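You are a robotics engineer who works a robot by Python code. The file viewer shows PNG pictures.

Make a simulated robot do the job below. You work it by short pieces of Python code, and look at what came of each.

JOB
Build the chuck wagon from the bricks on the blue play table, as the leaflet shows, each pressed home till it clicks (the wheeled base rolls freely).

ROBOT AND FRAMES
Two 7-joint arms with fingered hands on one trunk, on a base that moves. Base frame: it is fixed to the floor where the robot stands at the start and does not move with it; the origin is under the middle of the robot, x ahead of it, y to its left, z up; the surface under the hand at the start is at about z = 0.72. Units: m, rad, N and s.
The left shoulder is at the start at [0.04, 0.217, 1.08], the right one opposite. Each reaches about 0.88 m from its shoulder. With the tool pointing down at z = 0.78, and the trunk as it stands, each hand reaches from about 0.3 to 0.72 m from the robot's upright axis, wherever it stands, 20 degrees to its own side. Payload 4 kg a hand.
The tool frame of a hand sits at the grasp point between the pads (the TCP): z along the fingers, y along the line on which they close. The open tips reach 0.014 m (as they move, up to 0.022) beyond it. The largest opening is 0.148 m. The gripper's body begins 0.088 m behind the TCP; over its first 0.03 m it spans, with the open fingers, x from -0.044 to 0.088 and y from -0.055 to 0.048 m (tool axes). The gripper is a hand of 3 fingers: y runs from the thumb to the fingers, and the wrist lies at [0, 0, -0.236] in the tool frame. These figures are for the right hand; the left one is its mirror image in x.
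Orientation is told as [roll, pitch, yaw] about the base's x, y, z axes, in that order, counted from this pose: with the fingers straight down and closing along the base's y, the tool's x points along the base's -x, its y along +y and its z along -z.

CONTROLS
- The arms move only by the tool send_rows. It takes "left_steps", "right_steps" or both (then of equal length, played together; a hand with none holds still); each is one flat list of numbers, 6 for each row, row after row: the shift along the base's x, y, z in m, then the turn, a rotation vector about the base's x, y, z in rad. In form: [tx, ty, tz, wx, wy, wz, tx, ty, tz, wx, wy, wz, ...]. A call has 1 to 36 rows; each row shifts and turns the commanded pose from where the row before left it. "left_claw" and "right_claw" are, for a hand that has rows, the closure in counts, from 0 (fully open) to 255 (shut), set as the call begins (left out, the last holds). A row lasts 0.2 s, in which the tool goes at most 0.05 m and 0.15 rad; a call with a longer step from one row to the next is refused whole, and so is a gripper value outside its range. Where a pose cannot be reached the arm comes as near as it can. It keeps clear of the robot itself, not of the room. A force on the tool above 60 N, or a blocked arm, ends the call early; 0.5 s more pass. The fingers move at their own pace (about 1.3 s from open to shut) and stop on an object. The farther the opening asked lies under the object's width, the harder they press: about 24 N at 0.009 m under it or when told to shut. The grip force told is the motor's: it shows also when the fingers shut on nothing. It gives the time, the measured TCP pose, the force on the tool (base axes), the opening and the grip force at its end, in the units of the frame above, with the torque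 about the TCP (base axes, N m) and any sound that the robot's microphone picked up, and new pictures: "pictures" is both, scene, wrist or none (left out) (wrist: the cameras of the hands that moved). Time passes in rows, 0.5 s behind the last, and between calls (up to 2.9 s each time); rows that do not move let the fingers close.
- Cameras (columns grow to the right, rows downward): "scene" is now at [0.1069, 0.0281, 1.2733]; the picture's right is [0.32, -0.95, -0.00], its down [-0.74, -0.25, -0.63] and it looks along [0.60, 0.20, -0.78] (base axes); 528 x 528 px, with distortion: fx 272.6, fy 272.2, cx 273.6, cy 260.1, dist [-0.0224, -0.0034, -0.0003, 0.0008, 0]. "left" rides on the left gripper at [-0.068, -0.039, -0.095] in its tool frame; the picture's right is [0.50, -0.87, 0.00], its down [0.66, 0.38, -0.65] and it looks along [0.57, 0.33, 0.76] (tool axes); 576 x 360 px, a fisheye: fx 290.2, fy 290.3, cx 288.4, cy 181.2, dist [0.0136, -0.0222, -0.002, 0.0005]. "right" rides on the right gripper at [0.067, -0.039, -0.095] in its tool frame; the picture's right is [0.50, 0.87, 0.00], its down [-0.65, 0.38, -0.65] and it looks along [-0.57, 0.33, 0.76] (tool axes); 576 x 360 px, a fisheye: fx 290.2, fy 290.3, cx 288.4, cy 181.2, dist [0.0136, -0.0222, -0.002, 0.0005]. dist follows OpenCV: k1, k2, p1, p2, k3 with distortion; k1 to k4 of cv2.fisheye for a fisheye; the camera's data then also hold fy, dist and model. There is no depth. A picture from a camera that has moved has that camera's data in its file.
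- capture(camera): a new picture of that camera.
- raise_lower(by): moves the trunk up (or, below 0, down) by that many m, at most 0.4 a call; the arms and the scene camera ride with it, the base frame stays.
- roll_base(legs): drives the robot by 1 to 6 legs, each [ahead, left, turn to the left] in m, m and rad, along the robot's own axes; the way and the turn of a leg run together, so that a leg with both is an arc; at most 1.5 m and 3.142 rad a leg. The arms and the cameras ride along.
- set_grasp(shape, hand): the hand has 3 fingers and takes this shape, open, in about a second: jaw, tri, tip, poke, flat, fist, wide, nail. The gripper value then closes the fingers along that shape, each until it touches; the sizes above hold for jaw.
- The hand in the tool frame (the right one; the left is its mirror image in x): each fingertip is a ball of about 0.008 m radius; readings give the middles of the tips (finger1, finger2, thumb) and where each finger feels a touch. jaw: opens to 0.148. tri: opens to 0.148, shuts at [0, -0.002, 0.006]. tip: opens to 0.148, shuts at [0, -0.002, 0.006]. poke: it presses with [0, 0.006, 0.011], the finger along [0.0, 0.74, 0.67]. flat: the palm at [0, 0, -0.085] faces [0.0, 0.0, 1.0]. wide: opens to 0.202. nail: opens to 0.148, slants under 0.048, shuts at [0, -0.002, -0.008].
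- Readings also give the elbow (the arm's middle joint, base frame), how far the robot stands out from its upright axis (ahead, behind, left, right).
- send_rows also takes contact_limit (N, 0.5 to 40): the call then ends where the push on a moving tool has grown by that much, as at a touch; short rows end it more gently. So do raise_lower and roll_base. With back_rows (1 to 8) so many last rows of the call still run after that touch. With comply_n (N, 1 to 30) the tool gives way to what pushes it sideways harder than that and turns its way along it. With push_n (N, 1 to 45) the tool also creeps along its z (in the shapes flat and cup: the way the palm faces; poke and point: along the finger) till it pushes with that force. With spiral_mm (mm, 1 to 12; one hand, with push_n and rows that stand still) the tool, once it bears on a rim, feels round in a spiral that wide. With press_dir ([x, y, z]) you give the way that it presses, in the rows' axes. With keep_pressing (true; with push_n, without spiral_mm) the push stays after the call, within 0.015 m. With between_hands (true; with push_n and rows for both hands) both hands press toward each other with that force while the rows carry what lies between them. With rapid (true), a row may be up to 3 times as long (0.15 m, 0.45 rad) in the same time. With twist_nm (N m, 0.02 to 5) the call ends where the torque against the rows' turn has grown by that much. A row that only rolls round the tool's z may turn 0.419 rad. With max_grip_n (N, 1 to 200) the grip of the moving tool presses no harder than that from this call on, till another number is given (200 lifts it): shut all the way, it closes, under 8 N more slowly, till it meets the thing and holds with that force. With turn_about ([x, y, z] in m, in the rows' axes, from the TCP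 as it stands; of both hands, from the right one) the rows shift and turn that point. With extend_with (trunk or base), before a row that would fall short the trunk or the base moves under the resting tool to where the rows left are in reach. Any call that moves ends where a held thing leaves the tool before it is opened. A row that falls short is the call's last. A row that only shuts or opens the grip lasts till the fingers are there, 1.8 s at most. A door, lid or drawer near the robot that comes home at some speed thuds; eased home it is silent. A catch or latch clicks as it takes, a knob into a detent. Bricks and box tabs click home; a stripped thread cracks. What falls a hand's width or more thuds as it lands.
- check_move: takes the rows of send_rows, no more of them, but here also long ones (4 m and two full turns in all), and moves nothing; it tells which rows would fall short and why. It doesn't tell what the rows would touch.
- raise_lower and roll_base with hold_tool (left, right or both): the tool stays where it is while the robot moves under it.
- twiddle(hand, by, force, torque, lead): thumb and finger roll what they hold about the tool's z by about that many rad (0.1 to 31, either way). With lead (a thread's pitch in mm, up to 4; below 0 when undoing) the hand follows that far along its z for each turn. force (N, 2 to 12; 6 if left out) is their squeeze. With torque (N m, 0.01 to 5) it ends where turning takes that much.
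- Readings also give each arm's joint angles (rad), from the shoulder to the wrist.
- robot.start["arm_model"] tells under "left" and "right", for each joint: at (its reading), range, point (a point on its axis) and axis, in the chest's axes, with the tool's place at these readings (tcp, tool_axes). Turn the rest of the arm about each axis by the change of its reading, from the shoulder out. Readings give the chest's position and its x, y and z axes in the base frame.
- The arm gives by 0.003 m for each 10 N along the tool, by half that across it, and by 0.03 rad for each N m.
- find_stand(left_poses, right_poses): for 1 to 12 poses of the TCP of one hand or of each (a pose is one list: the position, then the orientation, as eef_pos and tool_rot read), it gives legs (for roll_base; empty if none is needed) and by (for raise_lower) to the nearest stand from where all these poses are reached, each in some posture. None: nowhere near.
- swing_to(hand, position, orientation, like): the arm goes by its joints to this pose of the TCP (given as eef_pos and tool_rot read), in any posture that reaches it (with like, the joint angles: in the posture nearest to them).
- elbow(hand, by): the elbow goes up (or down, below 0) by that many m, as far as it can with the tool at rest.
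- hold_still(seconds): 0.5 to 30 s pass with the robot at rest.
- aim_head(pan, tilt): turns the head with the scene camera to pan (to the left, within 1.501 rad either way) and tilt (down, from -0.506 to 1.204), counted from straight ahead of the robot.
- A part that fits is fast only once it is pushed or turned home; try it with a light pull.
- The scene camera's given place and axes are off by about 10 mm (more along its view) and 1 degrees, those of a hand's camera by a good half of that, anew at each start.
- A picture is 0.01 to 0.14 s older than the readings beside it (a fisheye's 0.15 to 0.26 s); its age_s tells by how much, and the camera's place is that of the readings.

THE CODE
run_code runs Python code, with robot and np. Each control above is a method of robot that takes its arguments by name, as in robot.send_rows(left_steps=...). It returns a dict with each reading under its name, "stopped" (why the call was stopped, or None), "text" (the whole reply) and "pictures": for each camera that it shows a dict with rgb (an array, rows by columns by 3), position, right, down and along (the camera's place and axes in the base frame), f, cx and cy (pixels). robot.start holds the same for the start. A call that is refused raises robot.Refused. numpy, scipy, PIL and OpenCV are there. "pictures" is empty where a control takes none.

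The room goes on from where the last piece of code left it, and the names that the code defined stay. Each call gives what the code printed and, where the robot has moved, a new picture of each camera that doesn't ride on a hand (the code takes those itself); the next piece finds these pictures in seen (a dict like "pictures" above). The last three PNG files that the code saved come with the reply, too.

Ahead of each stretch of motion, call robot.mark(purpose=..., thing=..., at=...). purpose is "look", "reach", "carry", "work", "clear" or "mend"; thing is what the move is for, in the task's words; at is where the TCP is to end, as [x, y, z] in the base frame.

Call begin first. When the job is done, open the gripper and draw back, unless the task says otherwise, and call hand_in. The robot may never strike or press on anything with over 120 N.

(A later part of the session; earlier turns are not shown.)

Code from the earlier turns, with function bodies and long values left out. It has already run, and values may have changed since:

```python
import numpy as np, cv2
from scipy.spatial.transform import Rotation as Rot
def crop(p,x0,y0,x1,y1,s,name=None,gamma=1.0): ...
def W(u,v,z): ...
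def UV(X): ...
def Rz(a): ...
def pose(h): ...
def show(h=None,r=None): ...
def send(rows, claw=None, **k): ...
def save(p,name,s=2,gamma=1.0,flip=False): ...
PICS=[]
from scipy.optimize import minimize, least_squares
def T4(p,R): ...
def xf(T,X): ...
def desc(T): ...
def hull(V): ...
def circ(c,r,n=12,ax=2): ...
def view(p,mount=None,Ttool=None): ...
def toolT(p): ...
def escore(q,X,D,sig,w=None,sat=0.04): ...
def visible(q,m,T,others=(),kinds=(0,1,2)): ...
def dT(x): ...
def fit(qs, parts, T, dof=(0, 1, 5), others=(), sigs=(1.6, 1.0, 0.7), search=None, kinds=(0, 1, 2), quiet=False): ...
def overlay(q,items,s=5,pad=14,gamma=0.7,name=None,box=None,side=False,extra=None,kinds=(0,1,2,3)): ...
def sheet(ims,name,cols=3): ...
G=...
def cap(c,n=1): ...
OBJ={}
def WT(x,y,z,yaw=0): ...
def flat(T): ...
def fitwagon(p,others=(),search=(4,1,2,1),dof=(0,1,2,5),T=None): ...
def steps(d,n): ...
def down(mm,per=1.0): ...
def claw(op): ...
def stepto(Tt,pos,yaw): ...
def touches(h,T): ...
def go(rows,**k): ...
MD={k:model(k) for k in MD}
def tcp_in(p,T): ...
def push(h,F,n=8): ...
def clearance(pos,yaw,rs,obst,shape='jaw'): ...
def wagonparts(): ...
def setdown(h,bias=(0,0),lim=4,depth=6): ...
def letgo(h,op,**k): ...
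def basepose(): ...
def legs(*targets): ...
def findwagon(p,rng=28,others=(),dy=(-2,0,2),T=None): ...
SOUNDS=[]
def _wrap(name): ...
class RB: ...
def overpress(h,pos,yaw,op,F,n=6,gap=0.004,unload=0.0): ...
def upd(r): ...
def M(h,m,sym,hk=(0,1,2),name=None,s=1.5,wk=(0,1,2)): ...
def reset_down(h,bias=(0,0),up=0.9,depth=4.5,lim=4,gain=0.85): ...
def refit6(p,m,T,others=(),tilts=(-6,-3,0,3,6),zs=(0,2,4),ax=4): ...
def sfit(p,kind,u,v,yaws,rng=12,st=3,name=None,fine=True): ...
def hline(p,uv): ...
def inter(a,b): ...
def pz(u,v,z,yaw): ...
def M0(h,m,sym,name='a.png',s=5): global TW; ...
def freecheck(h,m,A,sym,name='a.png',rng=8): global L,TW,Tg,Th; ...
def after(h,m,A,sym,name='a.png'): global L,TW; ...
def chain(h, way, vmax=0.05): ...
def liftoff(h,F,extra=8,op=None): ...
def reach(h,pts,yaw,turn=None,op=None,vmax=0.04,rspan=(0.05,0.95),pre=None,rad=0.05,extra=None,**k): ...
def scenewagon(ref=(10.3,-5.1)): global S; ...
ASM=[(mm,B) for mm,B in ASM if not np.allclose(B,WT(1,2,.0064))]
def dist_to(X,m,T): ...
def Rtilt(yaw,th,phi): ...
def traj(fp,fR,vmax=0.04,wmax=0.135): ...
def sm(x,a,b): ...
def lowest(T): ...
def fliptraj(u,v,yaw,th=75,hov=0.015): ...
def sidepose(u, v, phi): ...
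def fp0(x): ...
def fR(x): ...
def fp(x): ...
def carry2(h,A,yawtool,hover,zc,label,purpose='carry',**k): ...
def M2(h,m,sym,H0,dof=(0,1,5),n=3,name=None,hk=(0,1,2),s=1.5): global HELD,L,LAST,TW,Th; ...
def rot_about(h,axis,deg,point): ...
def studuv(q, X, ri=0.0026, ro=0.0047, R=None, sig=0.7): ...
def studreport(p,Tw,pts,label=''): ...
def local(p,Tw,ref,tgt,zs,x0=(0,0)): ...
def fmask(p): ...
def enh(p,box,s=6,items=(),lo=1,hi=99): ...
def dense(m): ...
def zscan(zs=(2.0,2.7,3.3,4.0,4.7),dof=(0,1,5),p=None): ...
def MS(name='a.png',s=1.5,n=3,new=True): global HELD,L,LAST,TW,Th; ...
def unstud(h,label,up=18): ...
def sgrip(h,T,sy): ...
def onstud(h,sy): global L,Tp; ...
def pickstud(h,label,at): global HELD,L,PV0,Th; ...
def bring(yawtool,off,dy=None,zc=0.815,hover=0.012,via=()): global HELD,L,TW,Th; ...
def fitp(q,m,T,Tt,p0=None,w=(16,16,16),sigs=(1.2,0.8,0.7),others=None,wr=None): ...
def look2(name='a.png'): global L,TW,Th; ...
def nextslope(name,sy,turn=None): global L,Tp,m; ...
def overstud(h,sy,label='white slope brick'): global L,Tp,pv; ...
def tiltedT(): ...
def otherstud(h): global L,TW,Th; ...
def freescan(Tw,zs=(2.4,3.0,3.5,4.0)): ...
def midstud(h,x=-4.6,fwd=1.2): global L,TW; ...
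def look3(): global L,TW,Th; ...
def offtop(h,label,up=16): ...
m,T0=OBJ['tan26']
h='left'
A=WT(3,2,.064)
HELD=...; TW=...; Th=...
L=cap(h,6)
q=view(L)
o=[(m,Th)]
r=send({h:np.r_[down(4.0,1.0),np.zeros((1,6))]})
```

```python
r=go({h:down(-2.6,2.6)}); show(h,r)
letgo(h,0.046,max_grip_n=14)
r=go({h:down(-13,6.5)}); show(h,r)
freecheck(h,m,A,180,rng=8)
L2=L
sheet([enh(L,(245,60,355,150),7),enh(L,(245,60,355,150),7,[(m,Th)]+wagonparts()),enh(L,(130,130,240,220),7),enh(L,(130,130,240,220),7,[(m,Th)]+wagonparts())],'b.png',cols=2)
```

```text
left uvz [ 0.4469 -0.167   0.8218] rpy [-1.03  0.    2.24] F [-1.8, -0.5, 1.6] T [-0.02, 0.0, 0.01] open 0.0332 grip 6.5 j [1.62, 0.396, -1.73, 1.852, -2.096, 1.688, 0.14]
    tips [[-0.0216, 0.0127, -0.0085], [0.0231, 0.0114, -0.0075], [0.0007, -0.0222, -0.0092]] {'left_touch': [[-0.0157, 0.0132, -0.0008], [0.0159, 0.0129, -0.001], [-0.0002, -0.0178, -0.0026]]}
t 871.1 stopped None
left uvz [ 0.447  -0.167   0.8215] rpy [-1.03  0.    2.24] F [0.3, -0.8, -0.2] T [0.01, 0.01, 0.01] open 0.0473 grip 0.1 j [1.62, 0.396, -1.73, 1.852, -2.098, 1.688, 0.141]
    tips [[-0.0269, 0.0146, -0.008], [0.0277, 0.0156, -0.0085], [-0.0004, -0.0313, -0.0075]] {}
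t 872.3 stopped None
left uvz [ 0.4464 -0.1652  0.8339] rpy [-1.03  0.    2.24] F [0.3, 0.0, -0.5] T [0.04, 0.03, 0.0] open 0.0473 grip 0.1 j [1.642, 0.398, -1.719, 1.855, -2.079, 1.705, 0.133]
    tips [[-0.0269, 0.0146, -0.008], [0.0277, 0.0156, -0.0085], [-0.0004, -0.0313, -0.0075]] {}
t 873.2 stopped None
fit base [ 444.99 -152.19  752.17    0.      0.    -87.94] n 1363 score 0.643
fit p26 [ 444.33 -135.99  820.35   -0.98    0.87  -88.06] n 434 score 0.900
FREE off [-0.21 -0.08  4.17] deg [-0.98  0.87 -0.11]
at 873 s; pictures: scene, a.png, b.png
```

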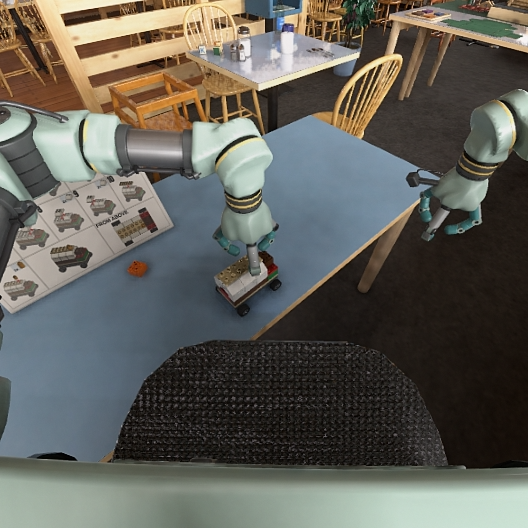

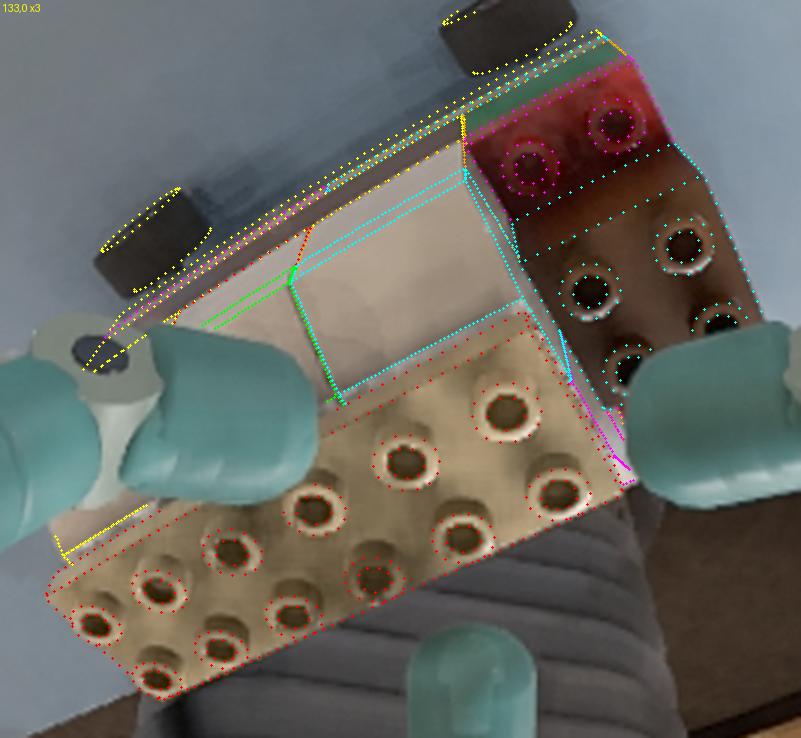

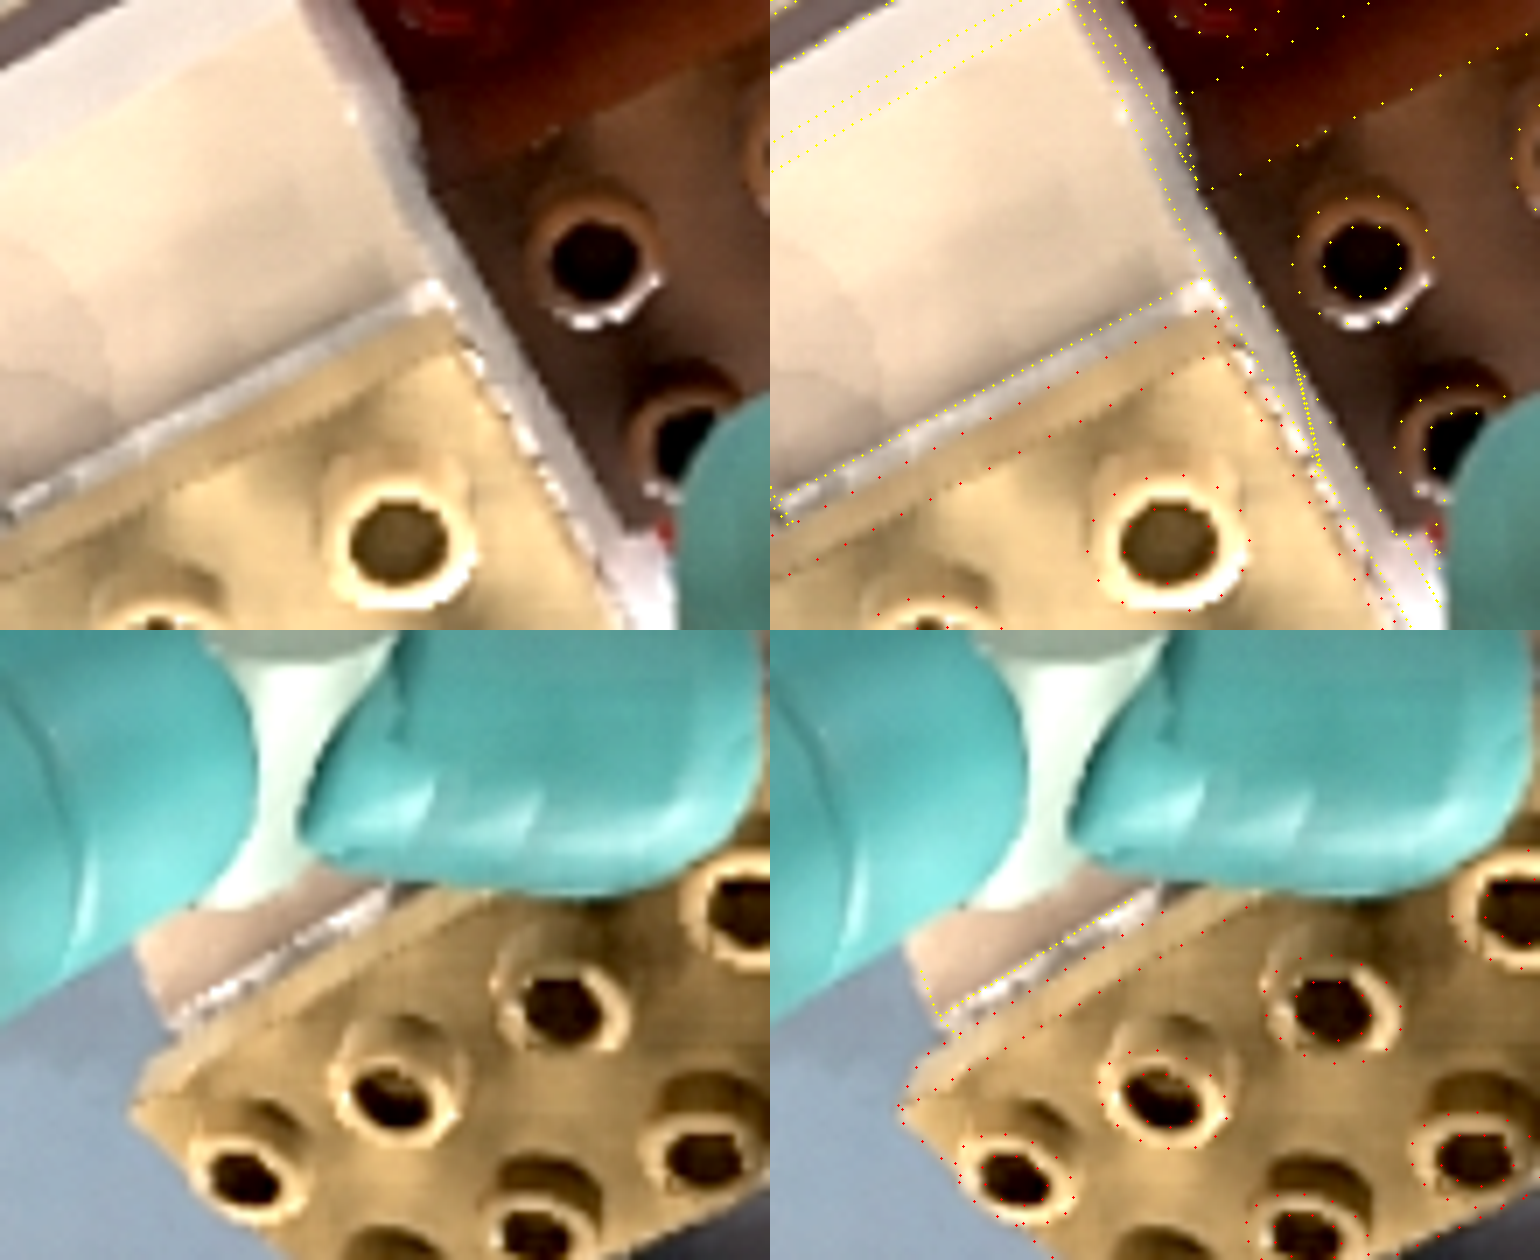

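```python
for P_,TH_ in ((L2,Th),):
    q=view(P_); o=[(m,TH_)]
    Tp_=TH_@T4([0,0,0],Rz(0 if abs(desc(TH_)[5]+88)<10 else 180))@dT([0,0,-4,0,0,0])@np.linalg.inv(A)
    t=fit(q,ASM,Tp_,dof=(0,1,2,5),sigs=(1.2,0.9,0.7),others=o); E=np.linalg.inv(t@A)@TH_; print('parallel',(E[:3,3]*1000).round(2),np.degrees(Rot.from_matrix(E[:3,:3]).as_rotvec()).round(2))
    t=fit(q,ASM,t,dof=range(6),sigs=(0.9,0.7),others=o); E=np.linalg.inv(t@A)@TH_; print('6dof',(E[:3,3]*1000).round(2),np.degrees(Rot.from_matrix(E[:3,:3]).as_rotvec()).round(2))
    for z in (3.0,3.5,4.0):
        t2=fit(q,m,t@A@dT([0,0,z,0,0,0]),dof=(0,1,5),sigs=(0.9,0.7)); E=np.linalg.inv(t@A)@t2; print(z,(E[:3,3]*1000).round(2),np.degrees(Rot.from_matrix(E[:3,:3]).as_rotvec()).round(2))
```

```text
fit base [ 444.01 -151.43  752.72   -0.98    0.87  -88.1 ] n 1296 score 0.590
parallel [-0.44 -0.33  3.39] [-0.    0.    0.05]
fit base [ 443.91 -152.02  752.94   -1.3     0.32  -87.91] n 1284 score 0.605
6dof [-0.38 -0.53  3.32] [ 0.32  0.54 -0.14]
fit p26 [ 444.09 -135.91  820.03   -1.3     0.33  -87.72] n 433 score 0.864
3.0 [-0.47 -0.75  3.  ] [ 0.   -0.    0.19]
fit p26 [ 444.4  -136.12  820.52   -1.3     0.33  -87.71] n 433 score 0.886
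3.5 [-0.25 -0.46  3.5 ] [0.  0.  0.2]
fit p26 [ 444.7  -136.41  821.01   -1.3     0.33  -87.71] n 433 score 0.884
4.0 [ 0.05 -0.18  4.  ] [ 0.  -0.   0.2]
at 873 s; pictures: none, as the robot has not moved
```

```python
spot=xf(TW@A,[0,0,0.004+0.0104+0.005]); robot.mark(purpose='work',thing='tan 2x6 plate',at=(spot-[0,0,0.009]).tolist())
d=stepto(toolT(L),spot,desc(TW)[5]+90); print(d*1000)
rows=steps(d,4); rows[:,2]=[max(d[2],0)+0.002,0,0,-0.002]
r=go({h:rows},claw={h:255},max_grip_n=14); show(h,r)
L=cap(h,2); TW=fitwagon(L,others=[(m,Th)],search=(2,1,1,1)); Th=fit(view(L),m,TW@A@dT([0,0,3.5,0,0,0]),dof=(0,1,2,5),search=(1,1,1,1),sigs=(1.1,0.8,0.7)); t=tcp_in(L,Th); print(t.round(2),(np.linalg.inv(TW@A)@Th)[:3,3]*1000)
if np.abs(t[:2]).max()<2.5:
    r=push(h,44,10)
    L=cap(h,3); TW=fitwagon(L,others=[(m,Th)],search=(4,1,1,1)); Th=fit(view(L),m,TW@A@dT([0,0,1.5,0,0,0]),dof=(0,1,2,5),search=(2,1,1,1),sigs=(1.3,0.8,0.7)); print(tcp_in(L,TW@A).round(2),(np.linalg.inv(TW@A)@Th)[:3,3]*1000)
overlay(view(L),[(m,Th)]+wagonparts(),s=3,name='a.png')
```

```text
[-9.8241 28.4774  1.8017 17.8122  6.8426 -3.1177]
left uvz [ 0.4448 -0.1366  0.8357] rpy [-0.06  0.11  2.19] F [-0.9, 0.1, -0.6] T [0.0, -0.05, 0.02] open 0.013 grip 0.0 j [1.651, 0.456, -1.723, 1.95, -2.077, 1.719, 0.161]
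    tips [[-0.0089, 0.0051, -0.0068], [0.0117, 0.0076, -0.0082], [-0.0003, -0.0169, -0.0081]] {}
t 874.7 stopped None
fit base [ 446.27 -152.33  751.68    0.      0.    -87.79] n 1328 score 0.655
fit p26 [ 445.37 -136.85  818.03    0.      0.    -87.81] n 151 score 0.802
[ 1.18 -0.27 17.15] [ 0.4939 -0.3039  2.3486]
   ## heard click
left uvz [ 0.4438 -0.1403  0.8225] rpy [-0.74 -0.06  2.19] F [-0.1, -0.3, 43.1] T [0.26, 0.07, 0.0] open 0.0011 grip 13.7 j [1.623, 0.449, -1.733, 1.932, -2.101, 1.696, 0.164]
    tips [[-0.0049, 0.0022, -0.0095], [0.0061, 0.0031, -0.0101], [-0.0002, -0.0074, -0.0101]] {'left_touch': [[-0.0027, 0.0027, -0.005], [0.0036, 0.0019, -0.0051], None], 'heard': 'click'}
t 877.1 stopped None
HEARD click
fit base [ 445.72 -156.9   751.89    0.      0.    -87.68] n 1287 score 0.659
fit p26 [ 444.52 -141.19  814.15    0.      0.    -88.03] n 113 score 0.763
[ 0.25 -0.82  7.17] [ 0.2614 -0.5637 -1.7415]
at 877 s; pictures: scene, a.png
```

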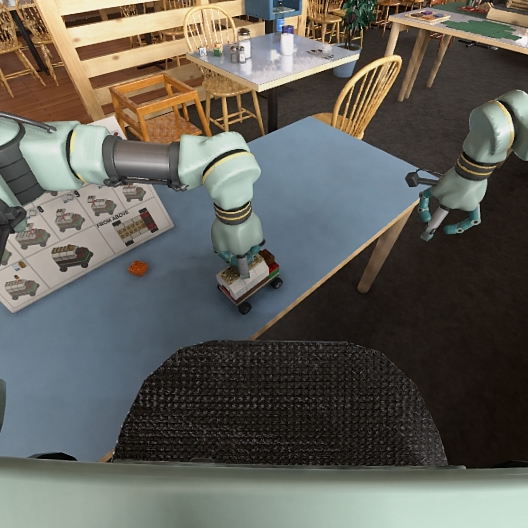

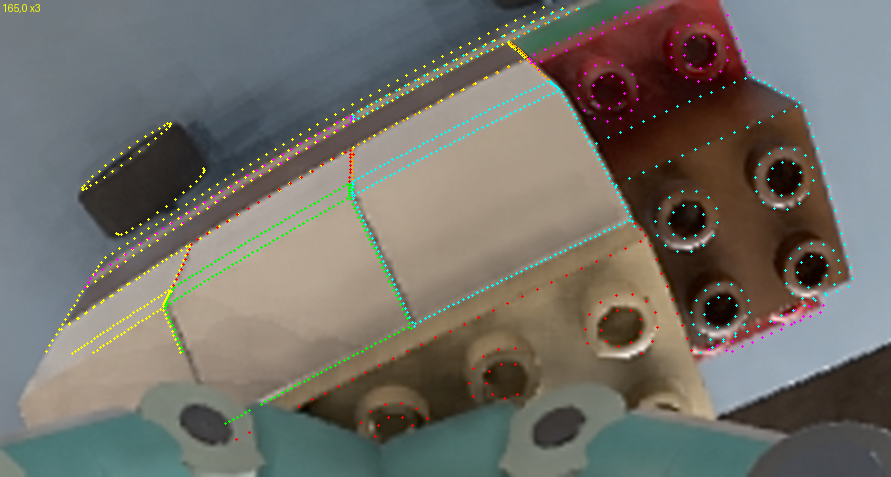

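```python
ASM.append((m,A))
offtop(h,'tan 2x6 plate',30)
L=cap(h,3); TW=findwagon(L,rng=12); print(SOUNDS[-2:]); overlay(view(L),wagonparts(),s=2,name='b.png')
t=fit(view(L),m,TW@A,dof=range(6),sigs=(0.9,0.7)); print((np.linalg.inv(TW@A)@t)[:3,3]*1000)
p0=pose(h)[0]; robot.mark(purpose='clear',thing='tan 2x6 plate',at=W(0.48,-0.04,0.89).tolist())
r=reach(h,[p0+[0,0,0.025],W(0.48,-0.04,0.89)],2,op=0.046)
robot.mark(purpose='reach',thing='yellow round brick',at=W(0.726,-0.304,0.74).tolist())
lg=legs((0.060,0.03,-16),(0.068,-0.05,10)); print(lg)
r=upd(robot.roll_base(legs=lg)); print(r['stopped'],basepose()); show('right',r); print(UV(pose('left')[0]))
h='right'; m=OBJ['yellow'][0]; print(m['kind'],desc(OBJ['yellow'][1])); L=cap(h,2); save(L,'a.png')
```

```text
left uvz [ 0.4438 -0.1378  0.8261] rpy [-0.06  0.11  2.07] F [-1.3, 0.2, 4.2] T [0.0, 0.01, -0.01] open 0.0 grip 14.0 j [1.632, 0.454, -1.733, 1.946, -2.093, 1.705, 0.168]
    tips [[-0.0057, 0.0017, -0.0075], [0.006, 0.0031, -0.0084], [0.0009, -0.0065, -0.009]] {}
t 878.2 stopped None
left uvz [ 0.4446 -0.1379  0.8542] rpy [-0.11  0.06  2.13] F [-0.2, 0.1, 0.2] T [-0.02, 0.0, 0.01] open 0.0 grip 14.2 j [1.688, 0.457, -1.707, 1.951, -2.046, 1.744, 0.145]
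    tips [[-0.0054, 0.003, -0.0082], [0.006, 0.0031, -0.0084], [0.0009, -0.0065, -0.009]] {}
t 880.1 stopped None
fit base [ 446.34 -154.17  752.29    0.      0.    -87.75] n 1617 score 0.670
[(838.2, 'click'), (877.1, 'click')]
fit p26 [ 444.97 -138.3   814.46   -0.97    0.4   -87.99] n 269 score 0.859
[ 0.088  -0.7457 -1.8234]
turn 0 rows 5
{'left': 'every row is in reach'}
left uvz [ 0.4787 -0.0393  0.8908] rpy [-0.23  0.17  2.13] F [0.4, -0.4, -0.7] T [0.03, 0.01, 0.02] open 0.0474 grip 0.1 j [1.789, 0.75, -1.703, 2.183, -1.995, 1.794, 0.056]
    tips [[-0.0259, 0.0155, -0.0081], [0.0275, 0.0147, -0.0076], [0.0004, -0.0316, -0.0083]] {}
t 881.7 stopped None
[[0.02957890387376698, -0.0683795138744372, 0.44956539047207933], [0.01228101368224732, -0.08015766435462765, 0.4537856055185257]]
None [ 0.0632 -0.0551  9.2923]
right uvz [ 0.6526 -0.3062  0.8495] rpy [   0.11    0.06 -123.58] F [0.4, -0.3, -0.6] T [0.0, 0.0, 0.0] open 0.0388 grip 0.1 j [1.749, 0.892, -1.857, 1.545, -1.979, 1.707, -2.278]
    tips [[0.0237, 0.014, -0.0084], [-0.0251, 0.0133, -0.0078], [0.0, -0.0279, -0.0069]] {}
t 884.8 stopped None
[0.4304 0.1814 0.8912]
round [ 725.93 -304.71  719.7     0.      0.      4.19]
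at 885 s; pictures: scene, b.png, a.png
```

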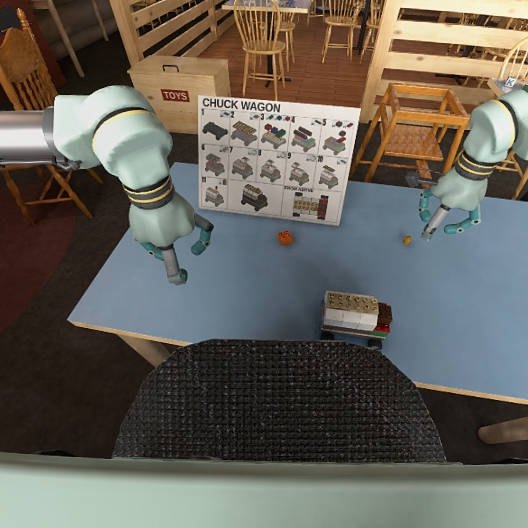

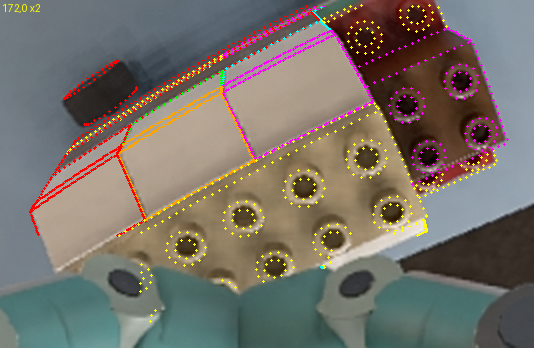

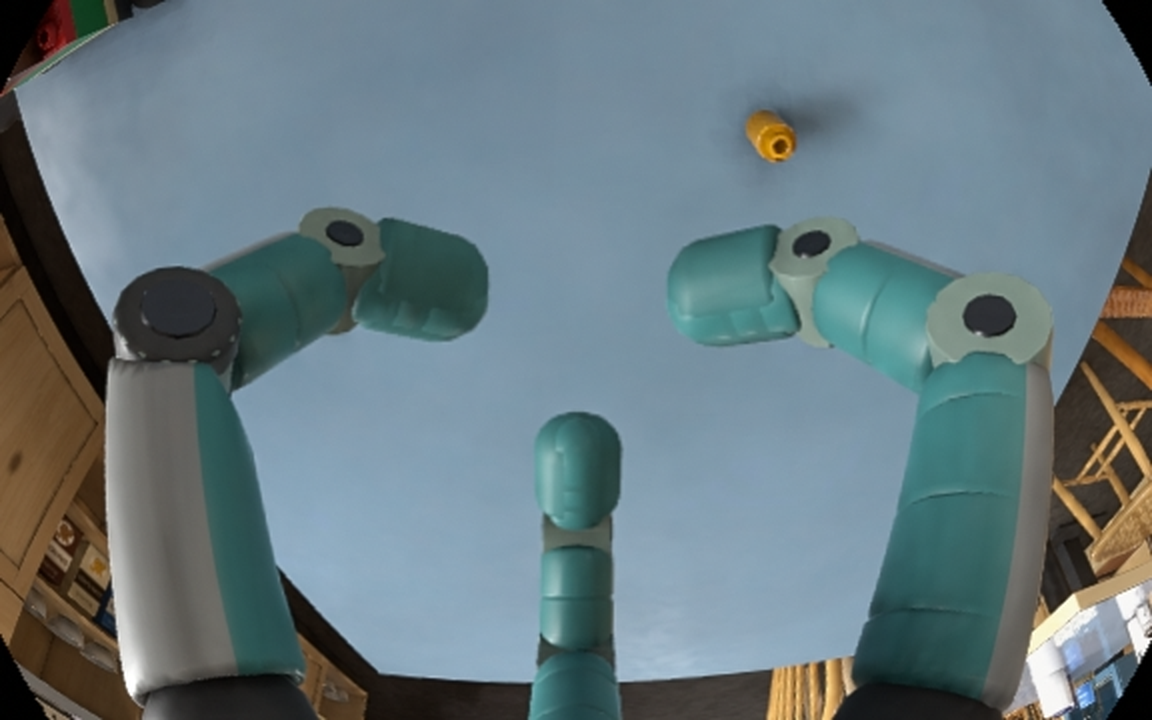

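```python
def denseround():
    m=dict(MD['round']); H=m['H']; E=[circ([0,0,0],G['rr'],64),circ([0,0,H],G['rr'],64),circ([0,0,H+G['hs']],G['rs'],36),circ([0,0,H+G['hs']],G['ri'],20)]; K=[0,0,1,2]
    m['X']=np.vstack([e[0] for e in E]); m['D']=np.vstack([e[1] for e in E]); m['K']=np.concatenate([np.full(len(e[0]),k) for e,k in zip(E,K)])
    m['S']=[hull(np.r_[circ([0,0,0],G['rr'],48)[0],circ([0,0,H],G['rr'],48)[0]])]; return m
RD=denseround(); m=RD; T0=OBJ['yellow'][1]
Tp=fit(view(L),m,T0,dof=(0,1),search=(10,1,0,1),sigs=(1.3,0.9,0.7)); overlay(view(L),[(m,Tp)],s=8,name='b.png')
tgt=xf(Tp,[0,0,0.034]); p0=pose(h)[0]
r=reach(h,[tgt+[0,0,0.035],tgt],240,op=0.032,max_grip_n=14)
L=cap(h,3); t=fit(view(L),m,Tp,dof=(0,1),search=(4,1,0,1),sigs=(1.3,0.9),quiet=True); Tp=fit(view(L),m,t,dof=(0,1,2),sigs=(0.9,0.7)); print(tcp_in(L,Tp))
sheet([enh(L,(245,70,335,170),7,lo=0,hi=100),enh(L,(245,70,335,170),7,[(m,Tp)],lo=0,hi=100)],'a.png',cols=2)
```

```text
fit round [ 728.11 -304.96  719.7     0.      0.      4.19] n 155 score 0.918
turn 4 rows 5
{'right': 'every row is in reach'}
right uvz [ 0.7276 -0.3047  0.7536] rpy [  -0.34    0.29 -120.08] F [-0.1, -0.3, 0.5] T [0.01, -0.01, -0.01] open 0.0305 grip 0.1 j [1.52, 0.67, -1.838, 1.031, -1.895, 1.536, -2.548]
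    tips [[0.0196, 0.0119, -0.0077], [-0.0214, 0.012, -0.0077], [0.0003, -0.0238, -0.0088]] {}
t 887.1 stopped None
fit round [ 727.19 -305.97  716.84    0.      0.      4.19] n 154 score 0.821
[ 0.8229  1.9506 36.9821]
at 887 s; pictures: scene, b.png, a.png
```

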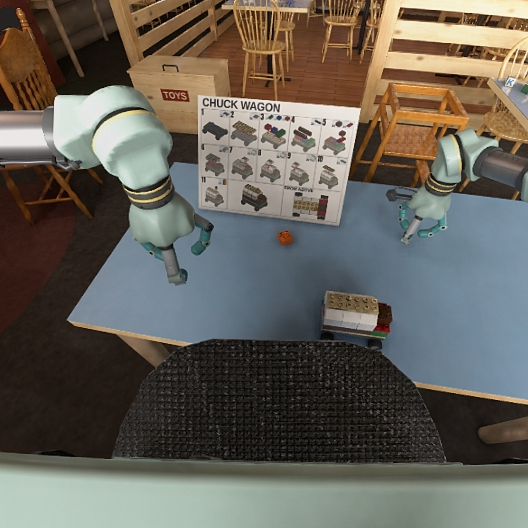

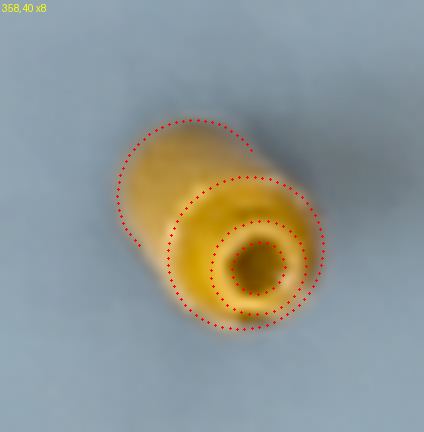

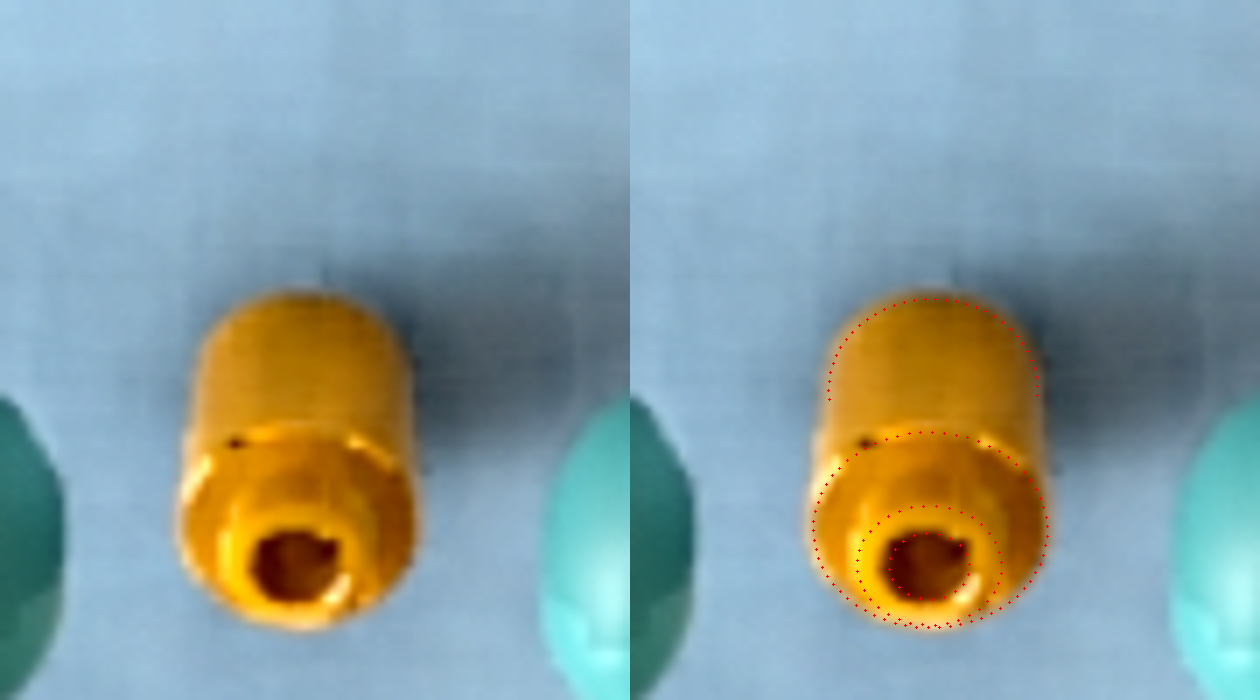

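```python
t=Tp.copy(); t[2,3]=0.7197; Tp=fit(view(L),m,t,dof=(0,1),search=(3,0.5,0,1),sigs=(1.0,0.7)); print(tcp_in(L,Tp))
d=stepto(toolT(L),xf(Tp,[0,0,0.0075]),240)
r=go({h:np.outer([0.3,0.45,0.25],d)}); show(h,r)
L=cap(h,3); Tp=fit(view(L),m,Tp,dof=(0,1),search=(3,0.5,0,1),sigs=(1.0,0.7)); print(tcp_in(L,Tp)); t3=fit(view(L),m,Tp,dof=(0,1,2),sigs=(0.9,0.7)); print(tcp_in(L,t3))
sheet([enh(L,(235,90,345,200),6,lo=0,hi=100),enh(L,(235,90,345,200),6,[(m,Tp)],lo=0,hi=100)],'a.png',cols=2)
```

```text
fit round [ 727.02 -304.2   719.7     0.      0.      4.19] n 154 score 0.804
[ 0.8644  0.1758 34.1241]
right uvz [ 0.7263 -0.3051  0.727 ] rpy [   0.06   -0.29 -120.08] F [0.1, 0.4, -1.0] T [0.02, -0.01, 0.02] open 0.0305 grip 0.0 j [1.471, 0.654, -1.833, 1.004, -1.899, 1.491, -2.536]
    tips [[0.0196, 0.0119, -0.0077], [-0.0214, 0.012, -0.0077], [0.0003, -0.0238, -0.0088]] {}
t 888.3 stopped None
fit round [ 727.14 -304.18  719.7     0.      0.      4.19] n 144 score 0.812
[-0.5672 -0.7973  6.4318]
fit round [ 727.24 -308.07  715.61    0.      0.      4.19] n 146 score 0.858
[-0.3802  3.0928 10.5196]
at 888 s; pictures: scene, a.png
```

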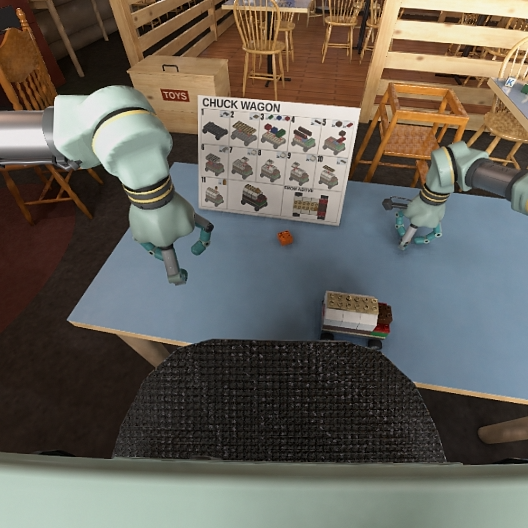

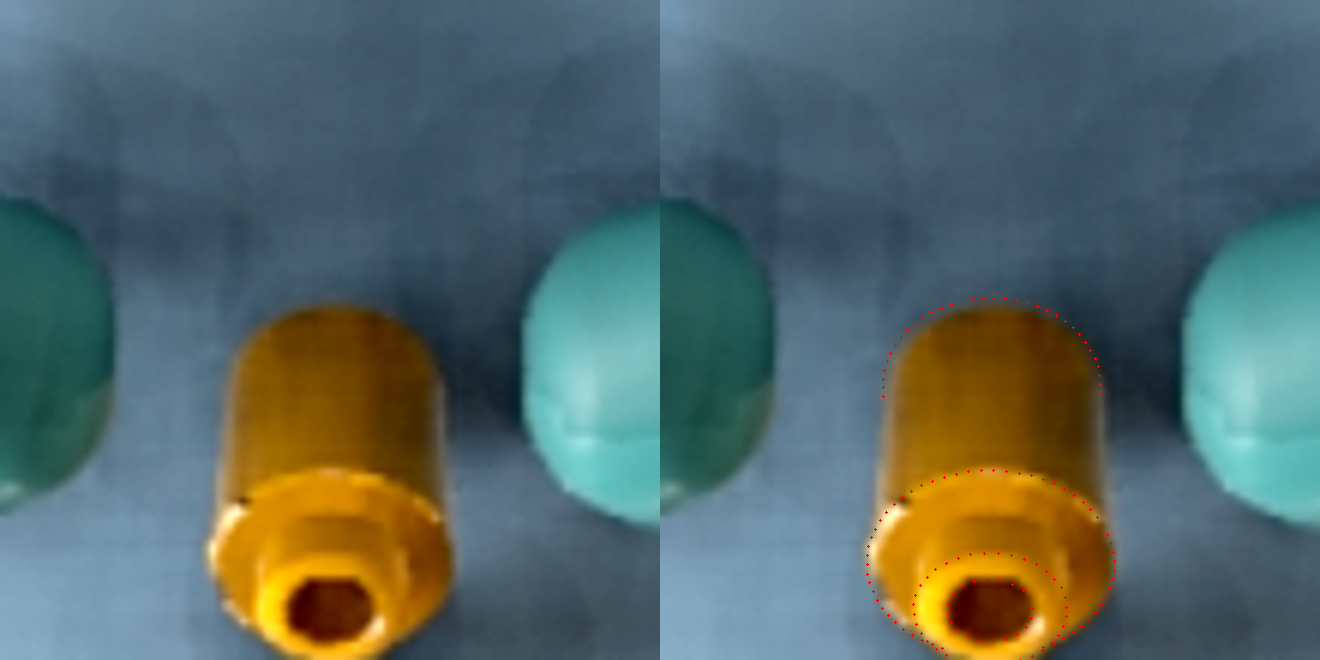

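```python
PS=[view(PICS[-2]),view(L)]
def mkround(rb,rt,H):
    m=dict(MD['round']); E=[circ([0,0,0],rb,64),circ([0,0,H],rt,64),circ([0,0,H+G['hs']],G['rs'],36),circ([0,0,H+G['hs']],G['ri']+0.0001,20)]; K=[0,0,1,2]
    m['X']=np.vstack([e[0] for e in E]); m['D']=np.vstack([e[1] for e in E]); m['K']=np.concatenate([np.full(len(e[0]),k) for e,k in zip(E,K)])
    m['S']=[hull(np.r_[circ([0,0,0],rb,48)[0],circ([0,0,H],rt,48)[0]])]; return m
OKS=[visible(q,RD,Tp,[]) for q in PS]
def f(x):
    mm=mkround(x[0]*1e-3,x[1]*1e-3,0.0192); s=0
    for i,(q,ok) in enumerate(zip(PS,OKS)):
        t=Tp@dT([x[2+2*i],x[3+2*i],0,0,0,0]); s+=escore(q,xf(t,mm['X'][ok]),mm['D'][ok]@t[:3,:3].T,0.7)
    return -s
res=minimize(f,[7.5,7.7,0,0,0,0],method='Nelder-Mead',options=dict(initial_simplex=np.array([7.5,7.7,0,0,0,0])+np.r_[np.zeros((1,6)),np.eye(6)*0.3],xatol=0.01,fatol=0.01)); print(res.x.round(2),-res.fun/sum(o.sum() for o in OKS))
RD=mkround(res.x[0]*1e-3,res.x[1]*1e-3,0.0192); m=RD; Tp=Tp@dT([res.x[4],res.x[5],0,0,0,0])
e=tcp_in(L,Tp); print(e)
r=go({h:np.array([np.r_[-Tp[:3,:3]@np.r_[e[:2],0]*0.8e-3+[0,0,0.0005],0,0,0],np.zeros(6)])},claw={h:claw(0.004)},max_grip_n=7); show(h,r)
L=cap(h,3); Th=fit(view(L),m,Tp,dof=(0,1,3,4),search=(2,0.5,0,1),sigs=(1.0,0.7)); print(tcp_in(L,Th)); HELD=np.linalg.inv(toolT(L))@Th; touches(h,HELD)
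sheet([enh(L,(235,90,345,200),6,lo=0,hi=100),enh(L,(235,90,345,200),6,[(m,Th)],lo=0,hi=100)],'a.png',cols=2)
```

```text
[ 7.39  7.23  0.02  0.21  0.1  -0.21] 0.873228198132546
[-0.667  -0.5843  6.4318]
right uvz [ 0.7275 -0.3046  0.7282] rpy [   0.06   -0.17 -120.08] F [0.4, -0.4, -0.7] T [0.01, 0.03, -0.02] open 0.013 grip 7.3 j [1.473, 0.651, -1.834, 1.0, -1.897, 1.492, -2.539]
    tips [[0.0116, 0.0058, -0.0084], [-0.0118, 0.006, -0.0088], [-0.0005, -0.014, -0.0086]] {'right_touch': [[0.0071, 0.0031, -0.0086], [-0.0068, 0.0044, -0.0091], [0.0004, -0.0078, -0.0089]]}
t 889.8 stopped None
fit round [ 727.46 -305.29  719.7    -1.92    0.45    4.18] n 24 score 0.841
[0.4022 0.6389 8.5106]
   tip [11.7  6.7 17.2] touch [ 6.9  4.5 17.3]
   tip [ -1.3 -12.8  16.9] touch [ 0.1 -7.7 17.4]
   tip [-11.5   7.9  17.3] touch [-5.9  5.1 17.5]
at 890 s; pictures: scene, a.png
```

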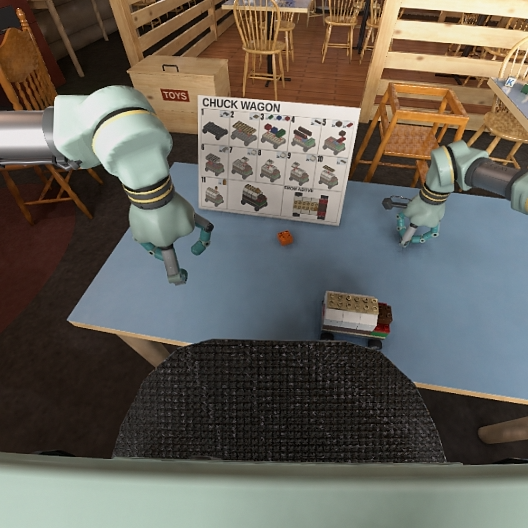

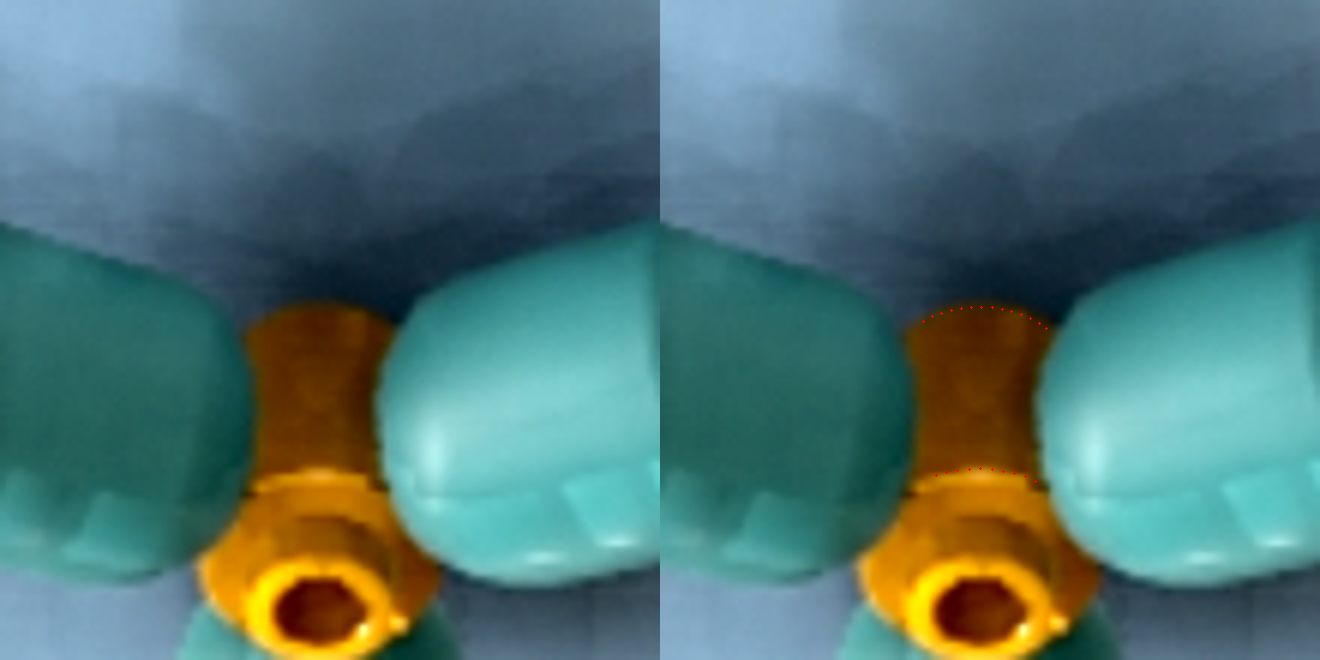

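```python
A=WT(5.5,1.5,.0704); SYM=360
_fm2=fmask
def fmask(p):
    if p['cam']=='right' and 'fm' not in p and p['id']>=len(PICS)-1 and m is RD:
        hsv=cv2.cvtColor(cv2.GaussianBlur(p['rgb'],(0,0),1),cv2.COLOR_RGB2HSV)
        k=((hsv[...,0]>=76)&(hsv[...,0]<=94)&(hsv[...,1]>60)).astype(np.uint8); k=cv2.morphologyEx(k,cv2.MORPH_OPEN,np.ones((6,6),np.uint8))
        k=cv2.dilate(k,cv2.getStructuringElement(cv2.MORPH_ELLIPSE,(4,4)))>0
        k[116:,:236]=True; k[116:,342:]=True; k[165:,:262]=True; k[165:,316:]=True; k[206:,:]=True; p['fm']=k; return k
    return _fm2(p)
AX0=np.array([-0.15,0.25]); Z0=7.4
def fitround(q,T,Tt,wz=1.0,wa=20,sigs=(1.1,0.8,0.7)):
    Ti=np.linalg.inv(Tt); P=T4([0,0,0.016],np.eye(3)); Pi=np.linalg.inv(P)
    for sig in sigs:
        ok=visible(q,m,T,[]); X=m['X'][ok]; D=m['D'][ok]
        mk=lambda x:T@P@dT([x[0]*.5,x[1]*.5,x[2]*.5,x[3],x[4],0])@Pi
        def f(x):
            t=mk(x); c=xf(Ti@t,[0,0,0.016])*1000; b=xf(Ti@t,[0,0,0])*1000
            return -escore(q,xf(t,X),D@t[:3,:3].T,sig)+wa*((c[:2]-AX0)**2).sum()+wz*(b[2]-Z0)**2
        r=minimize(f,np.zeros(5),method='Nelder-Mead',options=dict(initial_simplex=np.r_[np.zeros((1,5)),np.eye(5)*sig*0.8],xatol=0.01,fatol=0.01,maxiter=2000)); T=mk(r.x)
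    print('round score %.3f n %d'%(escore(q,xf(T,X),D@T[:3,:3].T,sig)/len(X),len(X)),'bottom',(xf(Ti@T,[0,0,0])*1000).round(2),'axis',(xf(Ti@T,[0,0,0.016])*1000).round(2),'tilt',desc(T)[3:5]); return T
L=cap(h,4); Th=fitround(view(L),flat(Th),toolT(L)); HELD=np.linalg.inv(toolT(L))@Th
robot.mark(purpose='carry',thing='yellow round brick',at=xf(TW@A,[0,0,0.0075]).tolist())
r=go({h:down(-18,7)},max_grip_n=12); show(h,r)
L=cap(h,4); Th=fitround(view(L),toolT(L)@HELD,toolT(L)); HELD=np.linalg.inv(toolT(L))@Th; touches(h,HELD)
sheet([enh(L,(235,100,345,210),6,lo=0,hi=100),enh(L,(235,100,345,210),6,[(m,Th)],lo=0,hi=100)],'a.png',cols=2)
```

```text
round score 0.929 n 103 bottom [0.17 0.5  7.32] axis [-0.22  0.14 -8.67] tilt [ 0.27 -1.77]
right uvz [ 0.7262 -0.3038  0.7465] rpy [   0.06   -0.17 -120.08] F [0.4, 0.3, 0.2] T [0.01, 0.0, 0.0] open 0.0131 grip 11.9 j [1.508, 0.663, -1.841, 1.028, -1.901, 1.522, -2.538]
    tips [[0.0116, 0.0058, -0.0084], [-0.0112, 0.0059, -0.0084], [-0.0005, -0.014, -0.0086]] {'right_touch': [[0.0071, 0.0036, -0.0083], [-0.0073, 0.0042, -0.0074], [-0.0001, -0.0083, -0.0087]]}
t 890.9 stopped None
round score 0.970 n 100 bottom [0.01 0.24 6.6 ] axis [-0.29  0.1  -9.4 ] tilt [ 0.45 -0.87]
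   tip [11.4  6.6 14.7] touch [ 7.   4.1 14.7]
   tip [ -1.4 -12.3  15.2] touch [-0.6 -8.1 14.1]
   tip [-11.8   7.8  15.3] touch [-6.8  4.9 15.4]
at 891 s; pictures: scene, a.png
```

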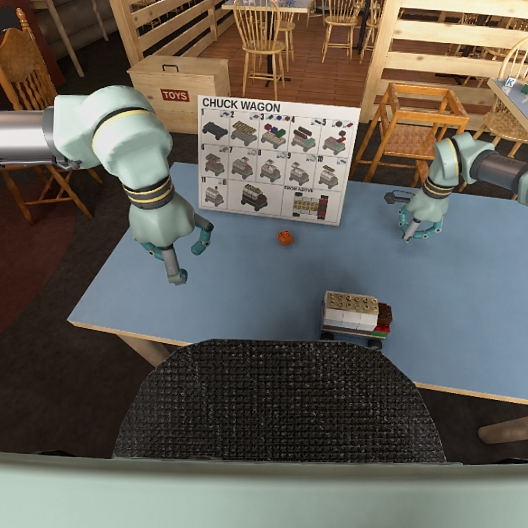

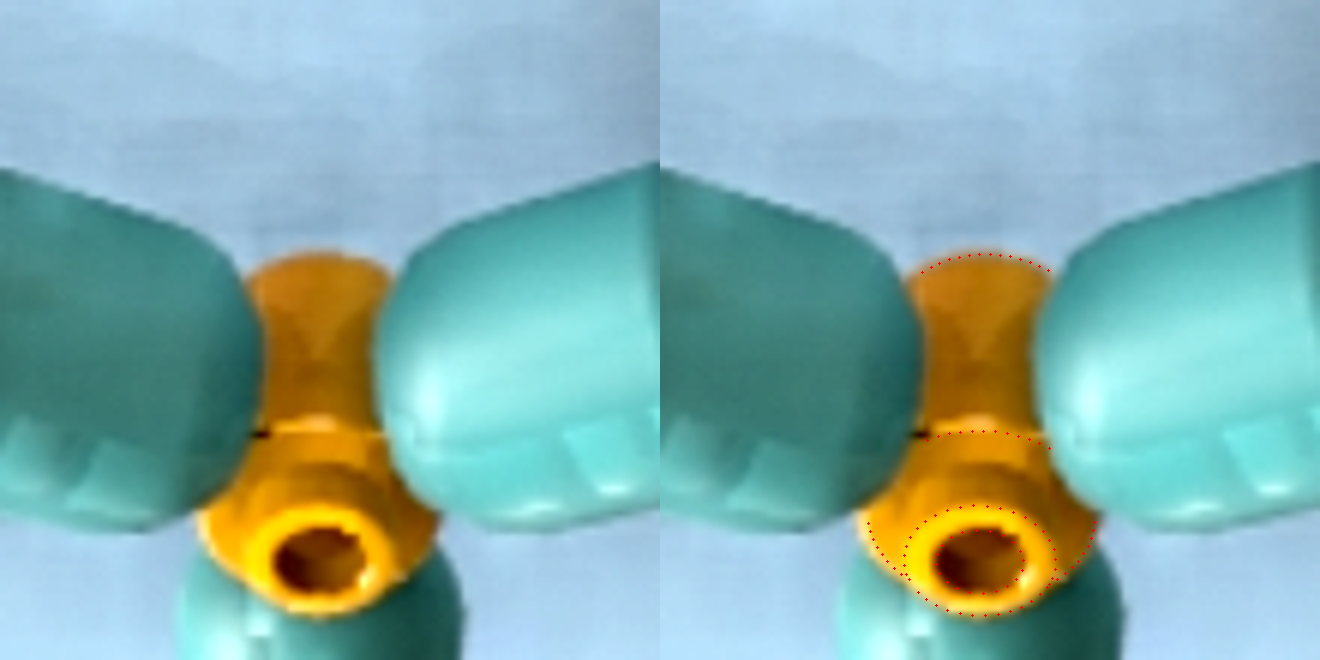

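```python
S=cap('scene',8); a=crop(S,196,170,346,228,9); 
p=PICS[266]; b=crop(p,120,150,440,330,4).rotate(180)
sheet([a,b],'a.png',cols=1)
```

```text
at 891 s; pictures: a.png
```

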